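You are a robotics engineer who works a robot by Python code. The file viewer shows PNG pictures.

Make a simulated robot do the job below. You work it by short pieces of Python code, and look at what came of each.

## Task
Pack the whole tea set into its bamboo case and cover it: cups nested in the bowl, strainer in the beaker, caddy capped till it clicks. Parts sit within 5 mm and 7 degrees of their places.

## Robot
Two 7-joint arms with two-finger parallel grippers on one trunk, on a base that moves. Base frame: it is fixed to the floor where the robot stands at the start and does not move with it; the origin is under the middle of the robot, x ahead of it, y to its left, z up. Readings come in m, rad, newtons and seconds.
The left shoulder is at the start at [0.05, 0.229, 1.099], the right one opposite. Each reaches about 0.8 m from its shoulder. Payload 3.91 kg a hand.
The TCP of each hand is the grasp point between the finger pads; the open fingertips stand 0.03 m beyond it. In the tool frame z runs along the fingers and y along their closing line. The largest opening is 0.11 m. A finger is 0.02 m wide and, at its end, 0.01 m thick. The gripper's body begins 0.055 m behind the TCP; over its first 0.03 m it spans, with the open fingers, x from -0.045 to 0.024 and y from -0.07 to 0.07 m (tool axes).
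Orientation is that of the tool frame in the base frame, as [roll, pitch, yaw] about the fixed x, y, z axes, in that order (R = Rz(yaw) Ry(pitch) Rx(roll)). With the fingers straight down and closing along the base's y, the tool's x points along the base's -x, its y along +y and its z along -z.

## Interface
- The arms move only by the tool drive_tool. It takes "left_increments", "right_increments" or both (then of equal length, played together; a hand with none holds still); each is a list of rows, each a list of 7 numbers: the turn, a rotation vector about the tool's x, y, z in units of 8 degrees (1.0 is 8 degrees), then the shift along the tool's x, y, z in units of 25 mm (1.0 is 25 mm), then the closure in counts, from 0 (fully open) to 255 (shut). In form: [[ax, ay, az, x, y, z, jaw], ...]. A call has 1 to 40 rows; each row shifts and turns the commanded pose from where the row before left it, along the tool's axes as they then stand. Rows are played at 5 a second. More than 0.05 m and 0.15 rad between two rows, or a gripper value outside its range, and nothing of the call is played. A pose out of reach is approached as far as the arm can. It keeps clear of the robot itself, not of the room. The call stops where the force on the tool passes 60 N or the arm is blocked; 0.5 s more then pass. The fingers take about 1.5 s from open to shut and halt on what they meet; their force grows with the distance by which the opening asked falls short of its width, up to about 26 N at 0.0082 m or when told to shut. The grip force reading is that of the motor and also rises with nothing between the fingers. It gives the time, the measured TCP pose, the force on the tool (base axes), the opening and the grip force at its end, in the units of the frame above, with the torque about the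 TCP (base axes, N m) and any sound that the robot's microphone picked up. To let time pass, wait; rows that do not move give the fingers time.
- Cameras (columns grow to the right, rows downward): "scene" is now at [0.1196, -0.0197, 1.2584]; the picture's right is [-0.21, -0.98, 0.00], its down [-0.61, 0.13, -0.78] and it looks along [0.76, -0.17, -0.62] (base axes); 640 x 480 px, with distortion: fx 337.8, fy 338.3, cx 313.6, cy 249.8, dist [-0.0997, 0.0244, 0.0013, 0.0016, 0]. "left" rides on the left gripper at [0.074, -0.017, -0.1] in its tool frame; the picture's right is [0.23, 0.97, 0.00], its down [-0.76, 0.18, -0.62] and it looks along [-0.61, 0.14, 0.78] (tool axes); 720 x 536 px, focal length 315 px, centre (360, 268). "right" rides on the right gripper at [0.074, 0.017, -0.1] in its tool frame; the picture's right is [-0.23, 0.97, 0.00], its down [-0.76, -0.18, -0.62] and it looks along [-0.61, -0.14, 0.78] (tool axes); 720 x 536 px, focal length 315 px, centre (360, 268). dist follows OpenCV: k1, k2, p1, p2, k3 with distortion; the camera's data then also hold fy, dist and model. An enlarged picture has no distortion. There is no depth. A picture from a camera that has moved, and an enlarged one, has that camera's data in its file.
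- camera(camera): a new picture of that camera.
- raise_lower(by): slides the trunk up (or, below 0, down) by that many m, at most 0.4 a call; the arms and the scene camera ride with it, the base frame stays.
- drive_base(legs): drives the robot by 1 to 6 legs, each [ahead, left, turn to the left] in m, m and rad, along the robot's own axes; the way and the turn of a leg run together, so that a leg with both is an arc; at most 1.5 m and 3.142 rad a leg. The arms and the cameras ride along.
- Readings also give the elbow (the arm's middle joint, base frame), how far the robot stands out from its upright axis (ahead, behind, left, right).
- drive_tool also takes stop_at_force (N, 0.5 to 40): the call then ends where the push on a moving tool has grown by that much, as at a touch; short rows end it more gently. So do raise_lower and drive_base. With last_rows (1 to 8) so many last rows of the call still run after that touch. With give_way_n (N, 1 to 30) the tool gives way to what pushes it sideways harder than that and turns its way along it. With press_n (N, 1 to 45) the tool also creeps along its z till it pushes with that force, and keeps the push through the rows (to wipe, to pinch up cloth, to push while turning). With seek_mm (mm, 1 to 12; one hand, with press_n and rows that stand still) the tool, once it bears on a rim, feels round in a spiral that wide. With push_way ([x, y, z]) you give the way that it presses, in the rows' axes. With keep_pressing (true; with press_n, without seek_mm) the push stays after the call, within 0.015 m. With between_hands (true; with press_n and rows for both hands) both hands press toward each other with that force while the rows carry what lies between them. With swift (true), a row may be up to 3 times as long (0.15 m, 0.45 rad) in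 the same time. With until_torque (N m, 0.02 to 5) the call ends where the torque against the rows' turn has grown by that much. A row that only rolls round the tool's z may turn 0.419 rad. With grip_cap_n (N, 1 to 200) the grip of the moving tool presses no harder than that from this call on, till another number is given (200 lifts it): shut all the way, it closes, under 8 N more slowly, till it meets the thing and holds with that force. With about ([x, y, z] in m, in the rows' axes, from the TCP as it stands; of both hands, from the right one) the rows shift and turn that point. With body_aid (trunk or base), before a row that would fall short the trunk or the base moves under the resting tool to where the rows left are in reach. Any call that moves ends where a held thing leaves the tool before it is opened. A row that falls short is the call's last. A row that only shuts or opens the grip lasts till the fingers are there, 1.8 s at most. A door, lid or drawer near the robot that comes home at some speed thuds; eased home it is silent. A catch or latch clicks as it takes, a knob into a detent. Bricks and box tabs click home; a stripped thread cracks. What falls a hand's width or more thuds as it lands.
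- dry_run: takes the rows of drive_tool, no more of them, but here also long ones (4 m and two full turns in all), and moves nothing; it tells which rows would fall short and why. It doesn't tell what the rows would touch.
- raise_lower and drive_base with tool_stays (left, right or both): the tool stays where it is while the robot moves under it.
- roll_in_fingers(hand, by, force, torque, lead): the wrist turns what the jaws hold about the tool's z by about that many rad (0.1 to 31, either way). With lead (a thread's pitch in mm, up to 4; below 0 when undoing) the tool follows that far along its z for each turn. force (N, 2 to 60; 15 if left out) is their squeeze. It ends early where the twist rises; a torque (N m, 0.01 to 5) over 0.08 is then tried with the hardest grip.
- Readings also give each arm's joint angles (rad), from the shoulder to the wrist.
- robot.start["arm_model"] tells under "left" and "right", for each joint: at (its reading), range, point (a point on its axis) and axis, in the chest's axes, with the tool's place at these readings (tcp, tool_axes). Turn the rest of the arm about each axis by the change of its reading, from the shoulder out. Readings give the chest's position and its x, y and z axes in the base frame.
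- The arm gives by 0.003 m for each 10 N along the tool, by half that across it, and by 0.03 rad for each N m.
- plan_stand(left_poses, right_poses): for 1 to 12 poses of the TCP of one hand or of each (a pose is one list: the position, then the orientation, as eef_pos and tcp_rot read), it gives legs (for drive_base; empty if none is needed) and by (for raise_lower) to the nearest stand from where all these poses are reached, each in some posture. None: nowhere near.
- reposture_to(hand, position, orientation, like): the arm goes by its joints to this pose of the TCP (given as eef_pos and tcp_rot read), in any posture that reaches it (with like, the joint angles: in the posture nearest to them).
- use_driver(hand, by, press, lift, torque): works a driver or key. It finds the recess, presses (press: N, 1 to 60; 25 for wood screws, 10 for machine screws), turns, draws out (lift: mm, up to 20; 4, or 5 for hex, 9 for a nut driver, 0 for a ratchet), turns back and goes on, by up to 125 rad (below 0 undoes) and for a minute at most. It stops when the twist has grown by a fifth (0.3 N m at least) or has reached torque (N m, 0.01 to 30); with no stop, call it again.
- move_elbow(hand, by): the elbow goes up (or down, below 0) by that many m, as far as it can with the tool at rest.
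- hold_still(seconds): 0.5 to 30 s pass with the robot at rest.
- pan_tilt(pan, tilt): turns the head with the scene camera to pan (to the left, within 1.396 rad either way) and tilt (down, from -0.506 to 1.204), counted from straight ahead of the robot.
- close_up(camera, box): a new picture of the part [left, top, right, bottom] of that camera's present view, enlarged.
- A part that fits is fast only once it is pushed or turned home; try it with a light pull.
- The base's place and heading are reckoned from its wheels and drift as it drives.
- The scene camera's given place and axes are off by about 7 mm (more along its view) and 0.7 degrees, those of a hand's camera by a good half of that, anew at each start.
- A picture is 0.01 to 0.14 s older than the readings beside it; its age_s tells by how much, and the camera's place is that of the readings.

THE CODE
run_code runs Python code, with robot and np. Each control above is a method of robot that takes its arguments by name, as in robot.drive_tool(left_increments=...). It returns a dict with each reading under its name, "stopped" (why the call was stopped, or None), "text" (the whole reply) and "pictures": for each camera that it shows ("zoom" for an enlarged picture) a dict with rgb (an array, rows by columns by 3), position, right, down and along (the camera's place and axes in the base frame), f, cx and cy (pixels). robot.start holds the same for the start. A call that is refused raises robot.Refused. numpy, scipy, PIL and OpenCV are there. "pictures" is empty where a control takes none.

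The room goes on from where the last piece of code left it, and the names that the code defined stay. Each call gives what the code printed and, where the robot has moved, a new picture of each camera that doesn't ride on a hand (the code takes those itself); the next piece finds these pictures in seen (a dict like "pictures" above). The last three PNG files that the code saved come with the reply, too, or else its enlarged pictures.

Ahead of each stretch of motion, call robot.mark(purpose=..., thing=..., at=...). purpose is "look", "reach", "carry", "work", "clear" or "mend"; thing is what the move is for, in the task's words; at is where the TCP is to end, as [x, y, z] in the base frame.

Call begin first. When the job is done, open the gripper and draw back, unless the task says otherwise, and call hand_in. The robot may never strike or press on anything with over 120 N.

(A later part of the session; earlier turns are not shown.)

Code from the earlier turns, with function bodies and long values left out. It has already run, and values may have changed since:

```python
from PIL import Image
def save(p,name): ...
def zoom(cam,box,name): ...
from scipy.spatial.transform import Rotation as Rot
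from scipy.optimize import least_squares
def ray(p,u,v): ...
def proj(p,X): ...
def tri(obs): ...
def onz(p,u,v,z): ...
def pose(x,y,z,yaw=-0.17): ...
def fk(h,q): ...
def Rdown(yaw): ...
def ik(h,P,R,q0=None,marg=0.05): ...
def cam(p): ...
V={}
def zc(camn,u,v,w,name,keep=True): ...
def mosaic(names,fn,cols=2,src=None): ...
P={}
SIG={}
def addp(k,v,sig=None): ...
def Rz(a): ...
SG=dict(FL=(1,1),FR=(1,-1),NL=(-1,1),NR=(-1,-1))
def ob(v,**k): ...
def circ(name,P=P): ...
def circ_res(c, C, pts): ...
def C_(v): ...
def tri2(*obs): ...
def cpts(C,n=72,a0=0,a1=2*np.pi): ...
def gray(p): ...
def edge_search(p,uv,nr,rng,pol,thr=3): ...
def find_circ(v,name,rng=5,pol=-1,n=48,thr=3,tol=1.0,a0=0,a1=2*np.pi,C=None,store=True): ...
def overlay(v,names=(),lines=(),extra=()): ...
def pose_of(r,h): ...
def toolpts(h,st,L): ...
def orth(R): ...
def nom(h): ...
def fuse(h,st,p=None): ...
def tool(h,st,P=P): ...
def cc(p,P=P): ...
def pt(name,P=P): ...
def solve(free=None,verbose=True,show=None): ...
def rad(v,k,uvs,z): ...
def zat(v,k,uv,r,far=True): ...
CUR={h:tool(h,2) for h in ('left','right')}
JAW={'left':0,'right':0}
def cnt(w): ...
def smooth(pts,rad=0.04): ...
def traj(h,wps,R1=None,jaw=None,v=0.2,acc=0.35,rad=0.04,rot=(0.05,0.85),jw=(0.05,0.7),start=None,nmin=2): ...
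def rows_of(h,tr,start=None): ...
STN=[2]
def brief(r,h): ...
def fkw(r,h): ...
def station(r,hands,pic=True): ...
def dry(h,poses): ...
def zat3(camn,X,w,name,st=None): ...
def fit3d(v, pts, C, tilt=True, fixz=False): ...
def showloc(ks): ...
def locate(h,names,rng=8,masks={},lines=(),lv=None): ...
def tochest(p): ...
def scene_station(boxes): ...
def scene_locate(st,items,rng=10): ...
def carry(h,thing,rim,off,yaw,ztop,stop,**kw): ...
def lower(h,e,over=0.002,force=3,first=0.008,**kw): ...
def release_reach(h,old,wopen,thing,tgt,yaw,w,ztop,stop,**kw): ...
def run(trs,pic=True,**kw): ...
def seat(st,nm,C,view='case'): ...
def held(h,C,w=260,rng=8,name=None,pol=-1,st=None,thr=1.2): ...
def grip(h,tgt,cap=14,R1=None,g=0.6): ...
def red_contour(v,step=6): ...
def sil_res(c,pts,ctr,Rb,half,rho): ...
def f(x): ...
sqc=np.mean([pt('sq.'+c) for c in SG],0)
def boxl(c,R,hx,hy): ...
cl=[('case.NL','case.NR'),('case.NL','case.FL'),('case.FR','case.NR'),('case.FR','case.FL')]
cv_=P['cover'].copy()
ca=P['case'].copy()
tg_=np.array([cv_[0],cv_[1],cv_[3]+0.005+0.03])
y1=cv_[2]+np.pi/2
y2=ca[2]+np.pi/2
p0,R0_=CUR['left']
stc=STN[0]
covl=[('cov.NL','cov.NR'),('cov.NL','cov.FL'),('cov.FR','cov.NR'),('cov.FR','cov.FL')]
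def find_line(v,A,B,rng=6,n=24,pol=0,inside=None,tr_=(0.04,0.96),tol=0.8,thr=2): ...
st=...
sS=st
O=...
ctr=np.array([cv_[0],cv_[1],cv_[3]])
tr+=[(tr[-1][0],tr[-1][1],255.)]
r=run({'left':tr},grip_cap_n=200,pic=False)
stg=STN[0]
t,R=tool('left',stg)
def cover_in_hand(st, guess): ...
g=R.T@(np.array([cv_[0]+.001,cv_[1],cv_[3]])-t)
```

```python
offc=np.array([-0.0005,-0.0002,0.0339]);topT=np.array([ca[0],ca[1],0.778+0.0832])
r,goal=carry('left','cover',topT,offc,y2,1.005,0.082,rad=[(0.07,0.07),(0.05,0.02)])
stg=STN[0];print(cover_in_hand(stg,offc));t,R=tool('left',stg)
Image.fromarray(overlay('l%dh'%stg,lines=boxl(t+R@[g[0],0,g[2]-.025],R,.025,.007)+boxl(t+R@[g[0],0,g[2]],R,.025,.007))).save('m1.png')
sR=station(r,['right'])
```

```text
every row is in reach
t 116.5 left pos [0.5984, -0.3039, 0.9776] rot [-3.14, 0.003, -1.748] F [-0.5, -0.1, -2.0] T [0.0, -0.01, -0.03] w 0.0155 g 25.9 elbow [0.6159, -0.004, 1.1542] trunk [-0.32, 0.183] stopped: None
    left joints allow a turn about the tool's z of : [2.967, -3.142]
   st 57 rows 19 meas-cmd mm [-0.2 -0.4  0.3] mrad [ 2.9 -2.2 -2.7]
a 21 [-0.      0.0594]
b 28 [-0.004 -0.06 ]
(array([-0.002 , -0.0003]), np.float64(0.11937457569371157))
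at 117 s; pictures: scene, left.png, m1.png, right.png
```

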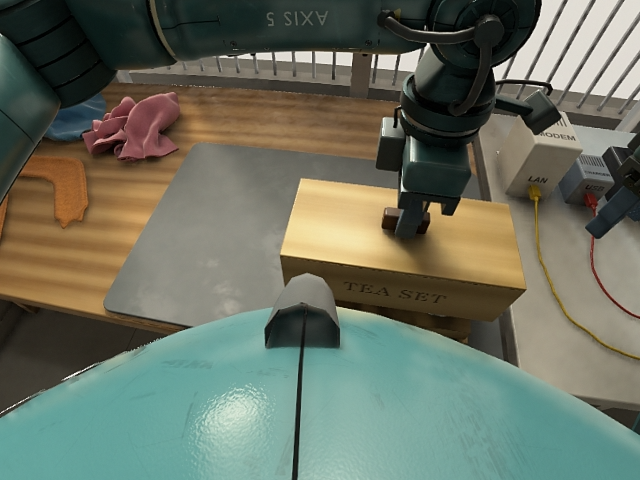

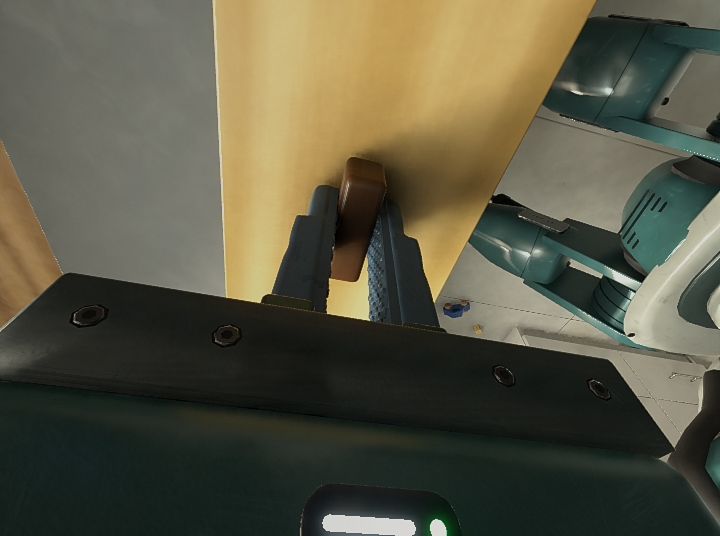

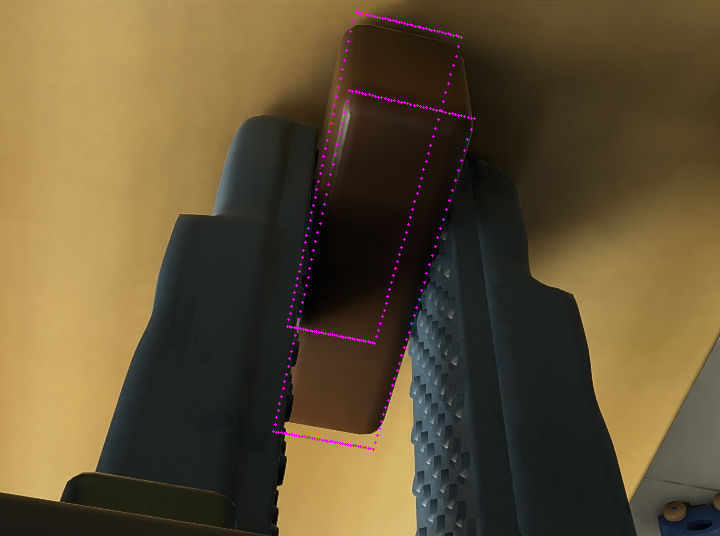

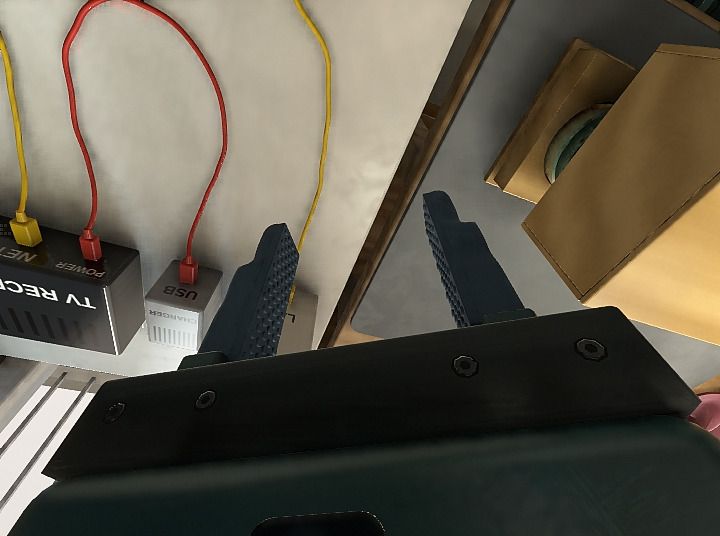

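```python
p0,R0_=CUR['left']
tr=traj('left',[p0-[0,0,0.051]],v=0.06,acc=0.12);tr+=[tr[-1]]
r=run({'left':tr},pic=False);stg=STN[0]
def cover_edges(top,Rb):
    W,L,H=cv_[4],cv_[5],0.0832;q={}
    for c,(sx,sy) in SG.items(): q['t'+c]=top+Rb@[sx*W/2,sy*L/2,0];q['b'+c]=top+Rb@[sx*W/2,sy*L/2,-H]
    return q
def look_cover(r):
    global sS,sR
    sR=station(r,['right'],pic=False)
    zat3('right',pt('case.NR'),130,'rNR');zat3('right',pt('case.FR'),130,'rFR');zat3('right',[.58,-.42,.835],330,'rAll')
    sS=scene_station({'NR':(pt('case.NR')+[0,.01,.01],107),'all':([.59,-.31,.87],240)})
look_cover(r)
t,R=tool('left',stg);top=t+R@offc;Rb=R@Rdown(np.pi/2).T;q=cover_edges(top,Rb);print(top,Rot.from_matrix(Rb).as_euler('xyz'))
E=[('tNL','tNR'),('tFL','tFR'),('tNL','tFL'),('tNR','tFR'),('bNL','bNR'),('bNR','bFR'),('tNR','bNR'),('tFR','bFR'),('tNL','bNL')]
O={v:overlay(v,lines=cl+[(q[a],q[b]) for a,b in E]) for v in ['rNR','rFR','rAll','s%dNR'%sS,'s%dall'%sS]};mosaic(list(O),'m1.png',src=O)
```

```text
t 118.3 left pos [0.5981, -0.304, 0.9257] rot [-3.14, 0.002, -1.746] F [0.0, -0.3, -2.5] T [0.04, 0.02, 0.0] w 0.0155 g 25.7 elbow [0.6202, -0.0057, 1.1236] trunk [-0.32, 0.183] stopped: None
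    left joints allow a turn about the tool's z of : [2.967, -3.491]
   st 59 rows 8 meas-cmd mm [-0.3 -0.9  0.2] mrad [ 1.8 -2.7 -0.4]
[ 0.5985 -0.3038  0.8924] [ 0.0022 -0.0024 -0.1748]
at 118 s; pictures: scene, m1.png
```

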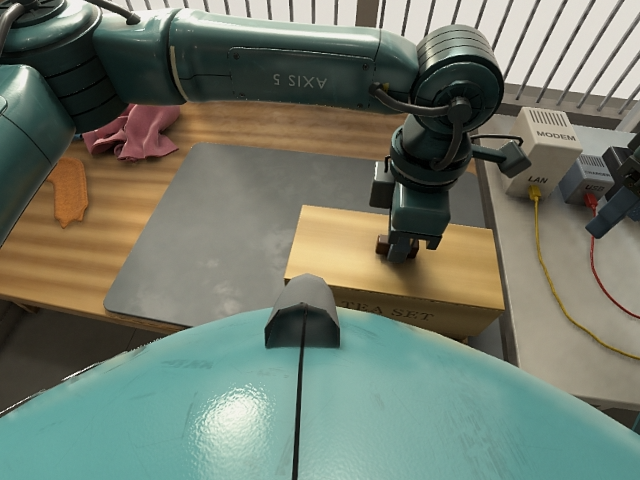

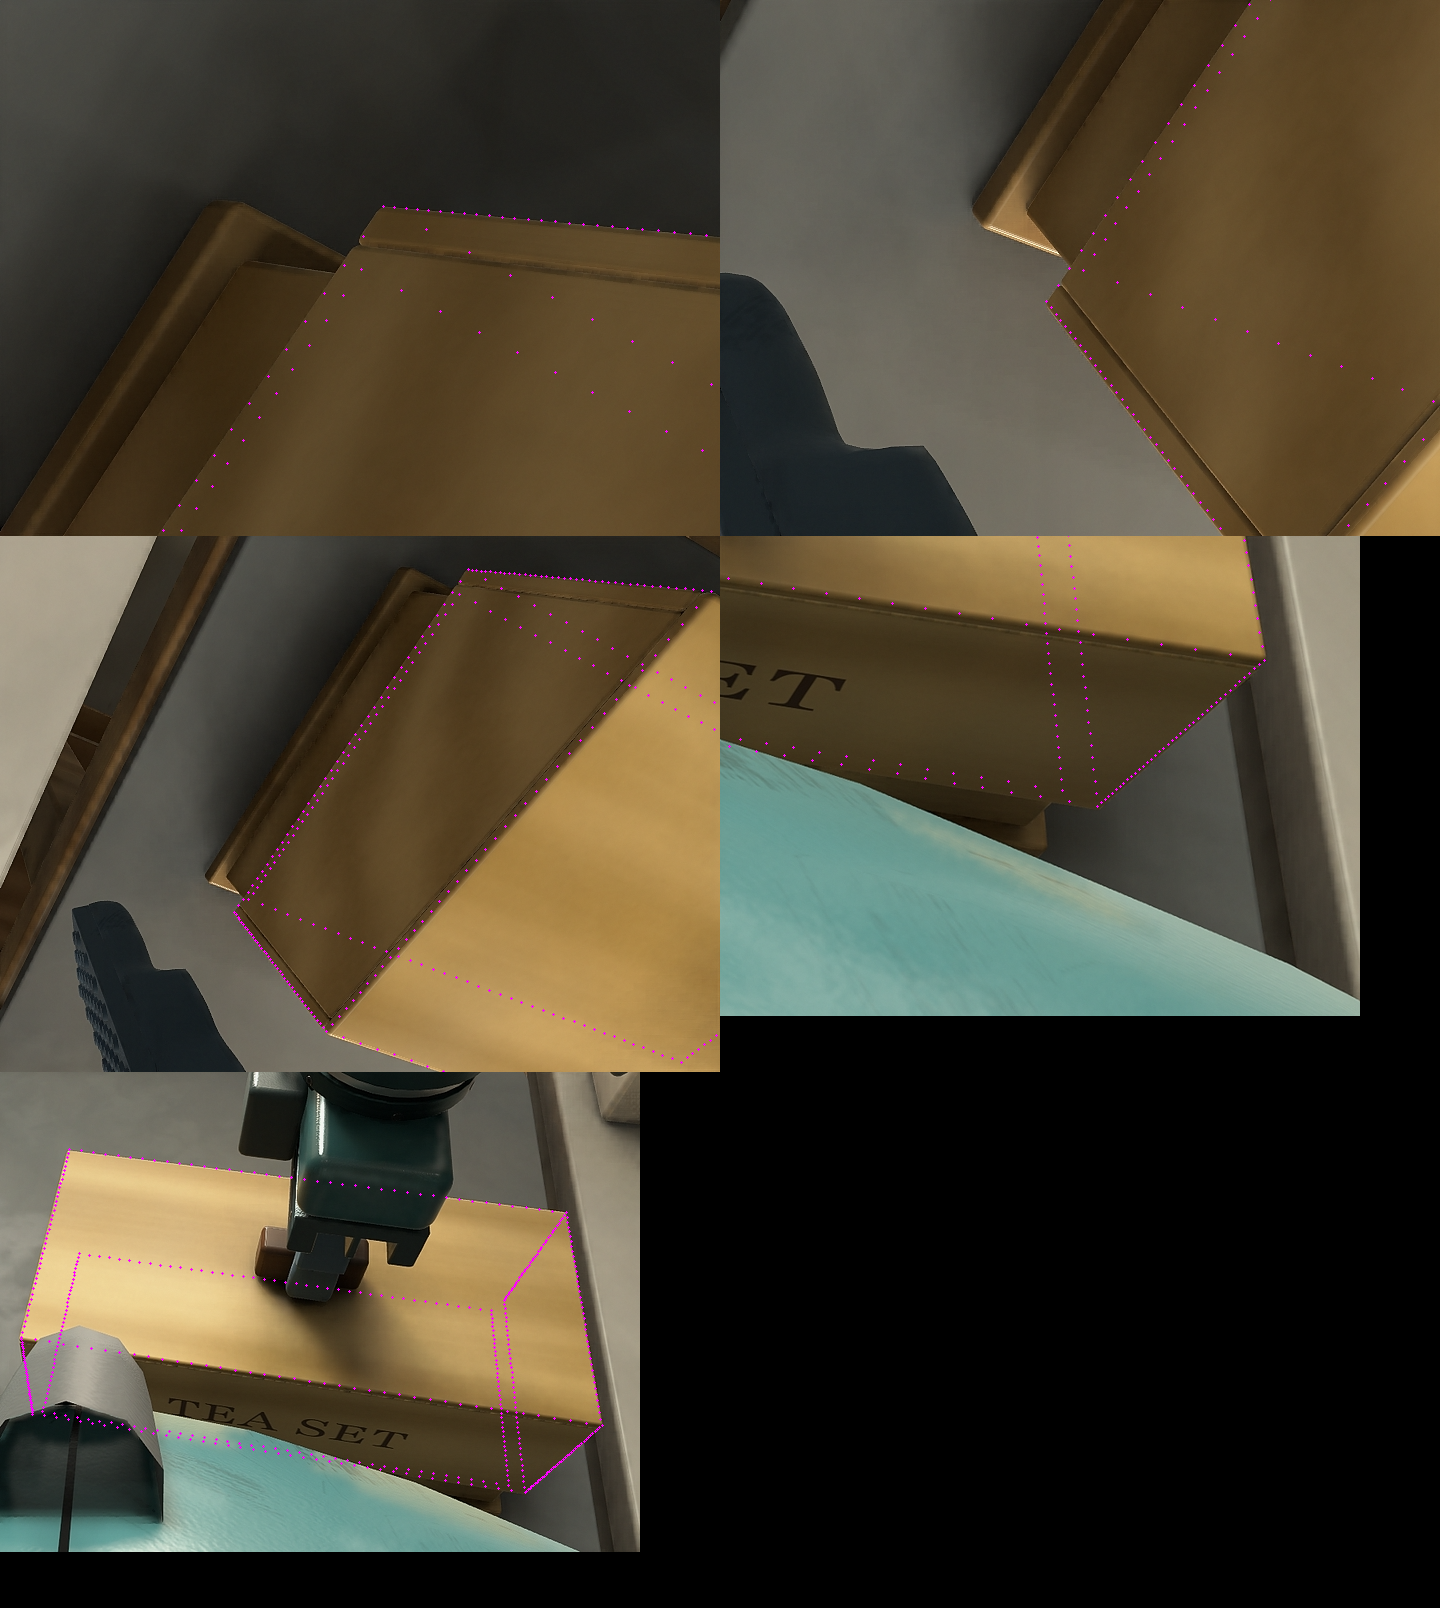

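```python
def base(c,z=0.778): X=pt('case.'+c);X[2]=z;return X
refNR=onz(C_('rend'),443,20,0.778);refFR=onz(C_('rend'),178,425,0.778);print((refNR-base('NR'))*1e3,(refFR-base('FR'))*1e3)
pFR=onz(C_('rend'),146,425,0.774)
kr='n_right_%d'%sR;ksn='n_scene_%d'%sS
stat=[('rNR',refNR,(243,262)),('rFR',refFR,(307,213)),('rFR',pFR,(253,211)),('s%dNR'%sS,refNR,(303,290))]
mov=[('rNR','bNR',(381,205)),('rFR','bFR',(324,303)),('rAll','tFR',(327,498)),('s%dNR'%sS,'bNR',(378,272)),('s%dNR'%sS,'tNR',(547,124)),('s%dall'%sS,'tFL',(67,78)),('s%dall'%sS,'tFR',(567,140)),('s%dall'%sS,'tNL',(20,268)),('s%dall'%sS,'tNR',(604,353))]
def f(x):
    Q=dict(P);Q[kr]=x[6:12];Q[ksn]=x[12:18];Rr=Rot.from_rotvec(x[3:6]).as_matrix()@Rb;q={}
    for c,(sx,sy) in SG.items():
        l=np.array([sx*(cv_[4]+x[18])/2,sy*(cv_[5]+x[18])/2,0]);q['t'+c]=top+x[:3]+Rr@l;q['b'+c]=top+x[:3]+Rr@(l-[0,0,.0832+x[19]])
    o=[(proj(cc(V[v],Q),X)[0]-uv)/2 for v,X,uv in stat]+[(proj(cc(V[v],Q),q[k])[0]-uv)/1.5 for v,k,uv in mov]
    return np.r_[np.concatenate(o),x[:3]/.001,x[3:6]/.005,x[6:12]/SIG[kr][1],x[12:18]/SIG[ksn][1],x[18:]/.001]
s=least_squares(f,np.zeros(20),x_scale=.001);print((s.x*1e3).round(1),s.fun[:26].round(1))
Rr=Rot.from_rotvec(s.x[3:6]).as_matrix()@Rb;bot=top+s.x[:3]+Rr@[0,0,-.0832-s.x[19]];eul=Rot.from_matrix(Rr).as_euler('xyz')
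print('bottom centre - case mm',(bot-[ca[0],ca[1],ca[3]])*1e3,'rpy',eul,ca[2])
```

```text
[ 0.627  -0.0447  0.    ] [-0.4224  0.0985  0.    ]
[-0.8  0.1  0.3 -2.3  1.2  1.9  0.   0.4  0.  -0.6  0.5 -0.9  0.  -0.1 -0.5  0.3 -0.3 -0.6 -0.   0.8] [-0.1  1.2  1.1 -2.1 -0.3 -1.1 -0.2 -0.9  0.   0.3  0.2  0.1 -0.4  0.2  0.6  0.3  0.   0.3  0.6  0.1 -0.5  0.1 -0.2 -0.6 -0.7  0.3]
bottom centre - case mm [-0.8902 -0.849   5.309 ] rpy [-0.0003 -0.0016 -0.1729] -0.17443532828914704
at 118 s; pictures: none, as the robot has not moved
```

```python
e=np.array([-0.0008,-0.0008,bot[2]-0.778])
r=lower('left',e,first=0.003,force=4,over=0.002,pic=False);stg=STN[0];print('goal',goal)
look_cover(r)
mosaic(['rNR','rFR','rAll','s%dNR'%sS],'m1.png')
```

```text
t 120.5 left pos [0.5989, -0.3029, 0.8973] rot [-3.141, 0.002, -1.748] F [-0.1, -0.4, -2.0] T [-0.06, 0.04, -0.01] w 0.0155 g 26.1 elbow [0.6208, -0.0036, 1.1086] trunk [-0.32, 0.183] stopped: stopped in row 8 (left hand): the force on the tool changed by as much as was asked; the commanded pose now lies on the row's line, as far along as the tool got
    left joints allow a turn about the tool's z of : [2.967, -2.967]
    stopped in row 8 (left hand) : the force on the tool changed by as much as was asked; the commanded pose now lies on the row's line, as far along as the tool got
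   st 62 rows 8 meas-cmd mm [-1.  -0.3  3. ] mrad [ 2.2 -1.2 -2.2]
goal [ 0.5984 -0.3033  0.8951]
at 121 s; pictures: scene, m1.png
```

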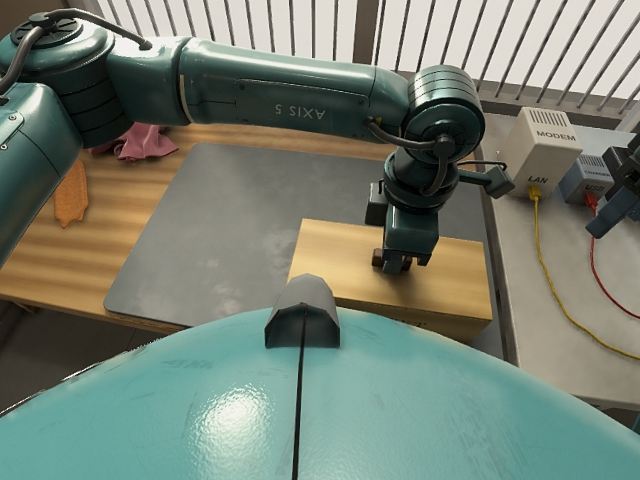

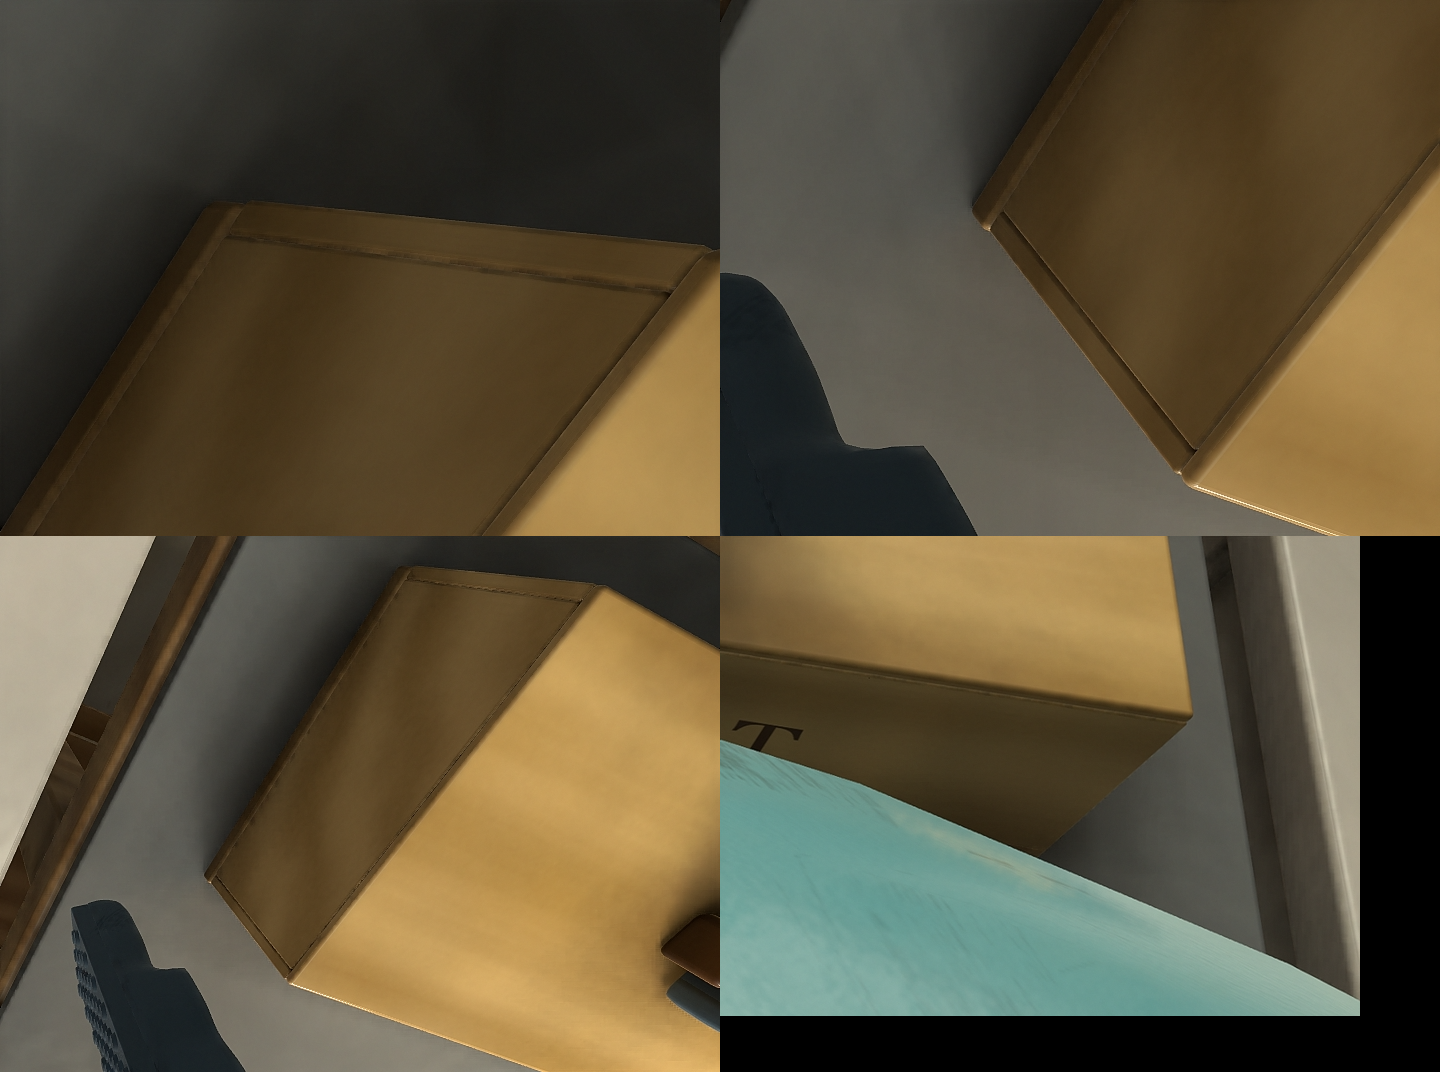

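```python
p0,R0_=CUR['left'];end=[0.6,-0.12,1.01]
robot.mark(purpose='clear',thing='cover',at=end)
tr=[(p0,R0_,cnt(0.05))];JAW['left']=cnt(0.05)
tr+=traj('left',[[p0[0],p0[1],0.99],end],jaw=0,rad=[(0.055,0.08)],jw=(0.1,0.8),acc=0.3)
r=run({'left':tr})
look_cover(r)
q=cover_edges(np.array([ca[0],ca[1],0.8622]),Rz(ca[2]))
O={v:overlay(v,lines=[(q[a],q[b]) for a,b in E]) for v in ['rAll','s%dall'%sS]};mosaic(list(O),'m1.png',src=O)
```

```text
t 123.7 left pos [0.6018, -0.1221, 1.0108] rot [3.138, 0.0, -1.747] F [0.5, 0.0, 0.8] T [0.01, -0.01, 0.02] w 0.11 g 0.1 elbow [0.5831, 0.1746, 1.1477] trunk [-0.32, 0.183] stopped: None
    left joints allow a turn about the tool's z of : [2.793, -3.84]
   st 65 rows 11 meas-cmd mm [ 1.3 -1.5  0.5] mrad [ 1.9  3.2 -1.6]
at 124 s; pictures: scene, left.png, m1.png
```

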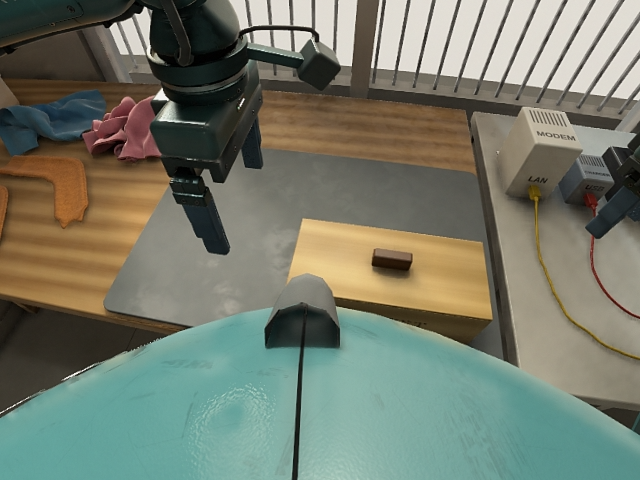

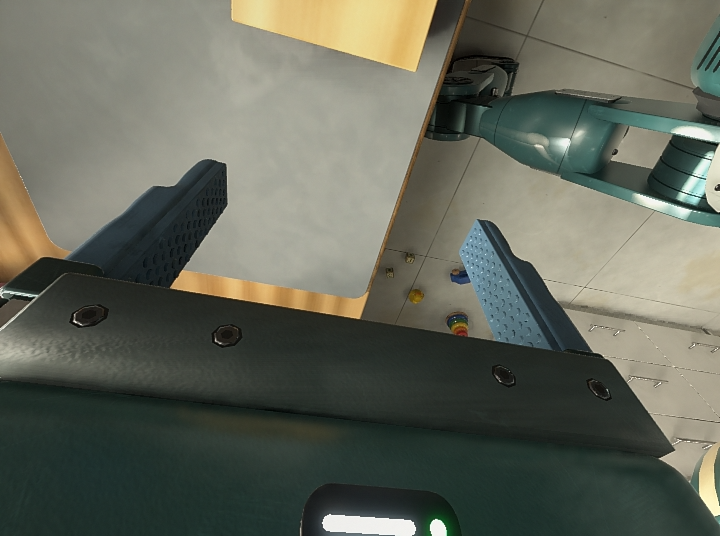

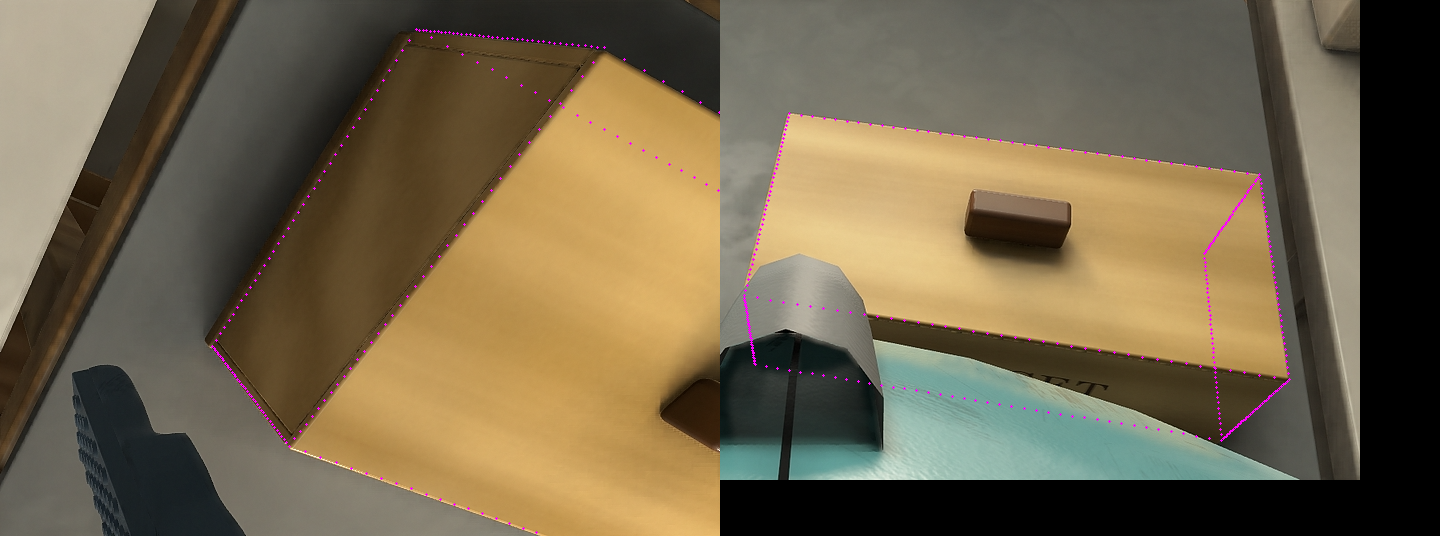

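Request:
hand_in()

```text
Handed in.
```

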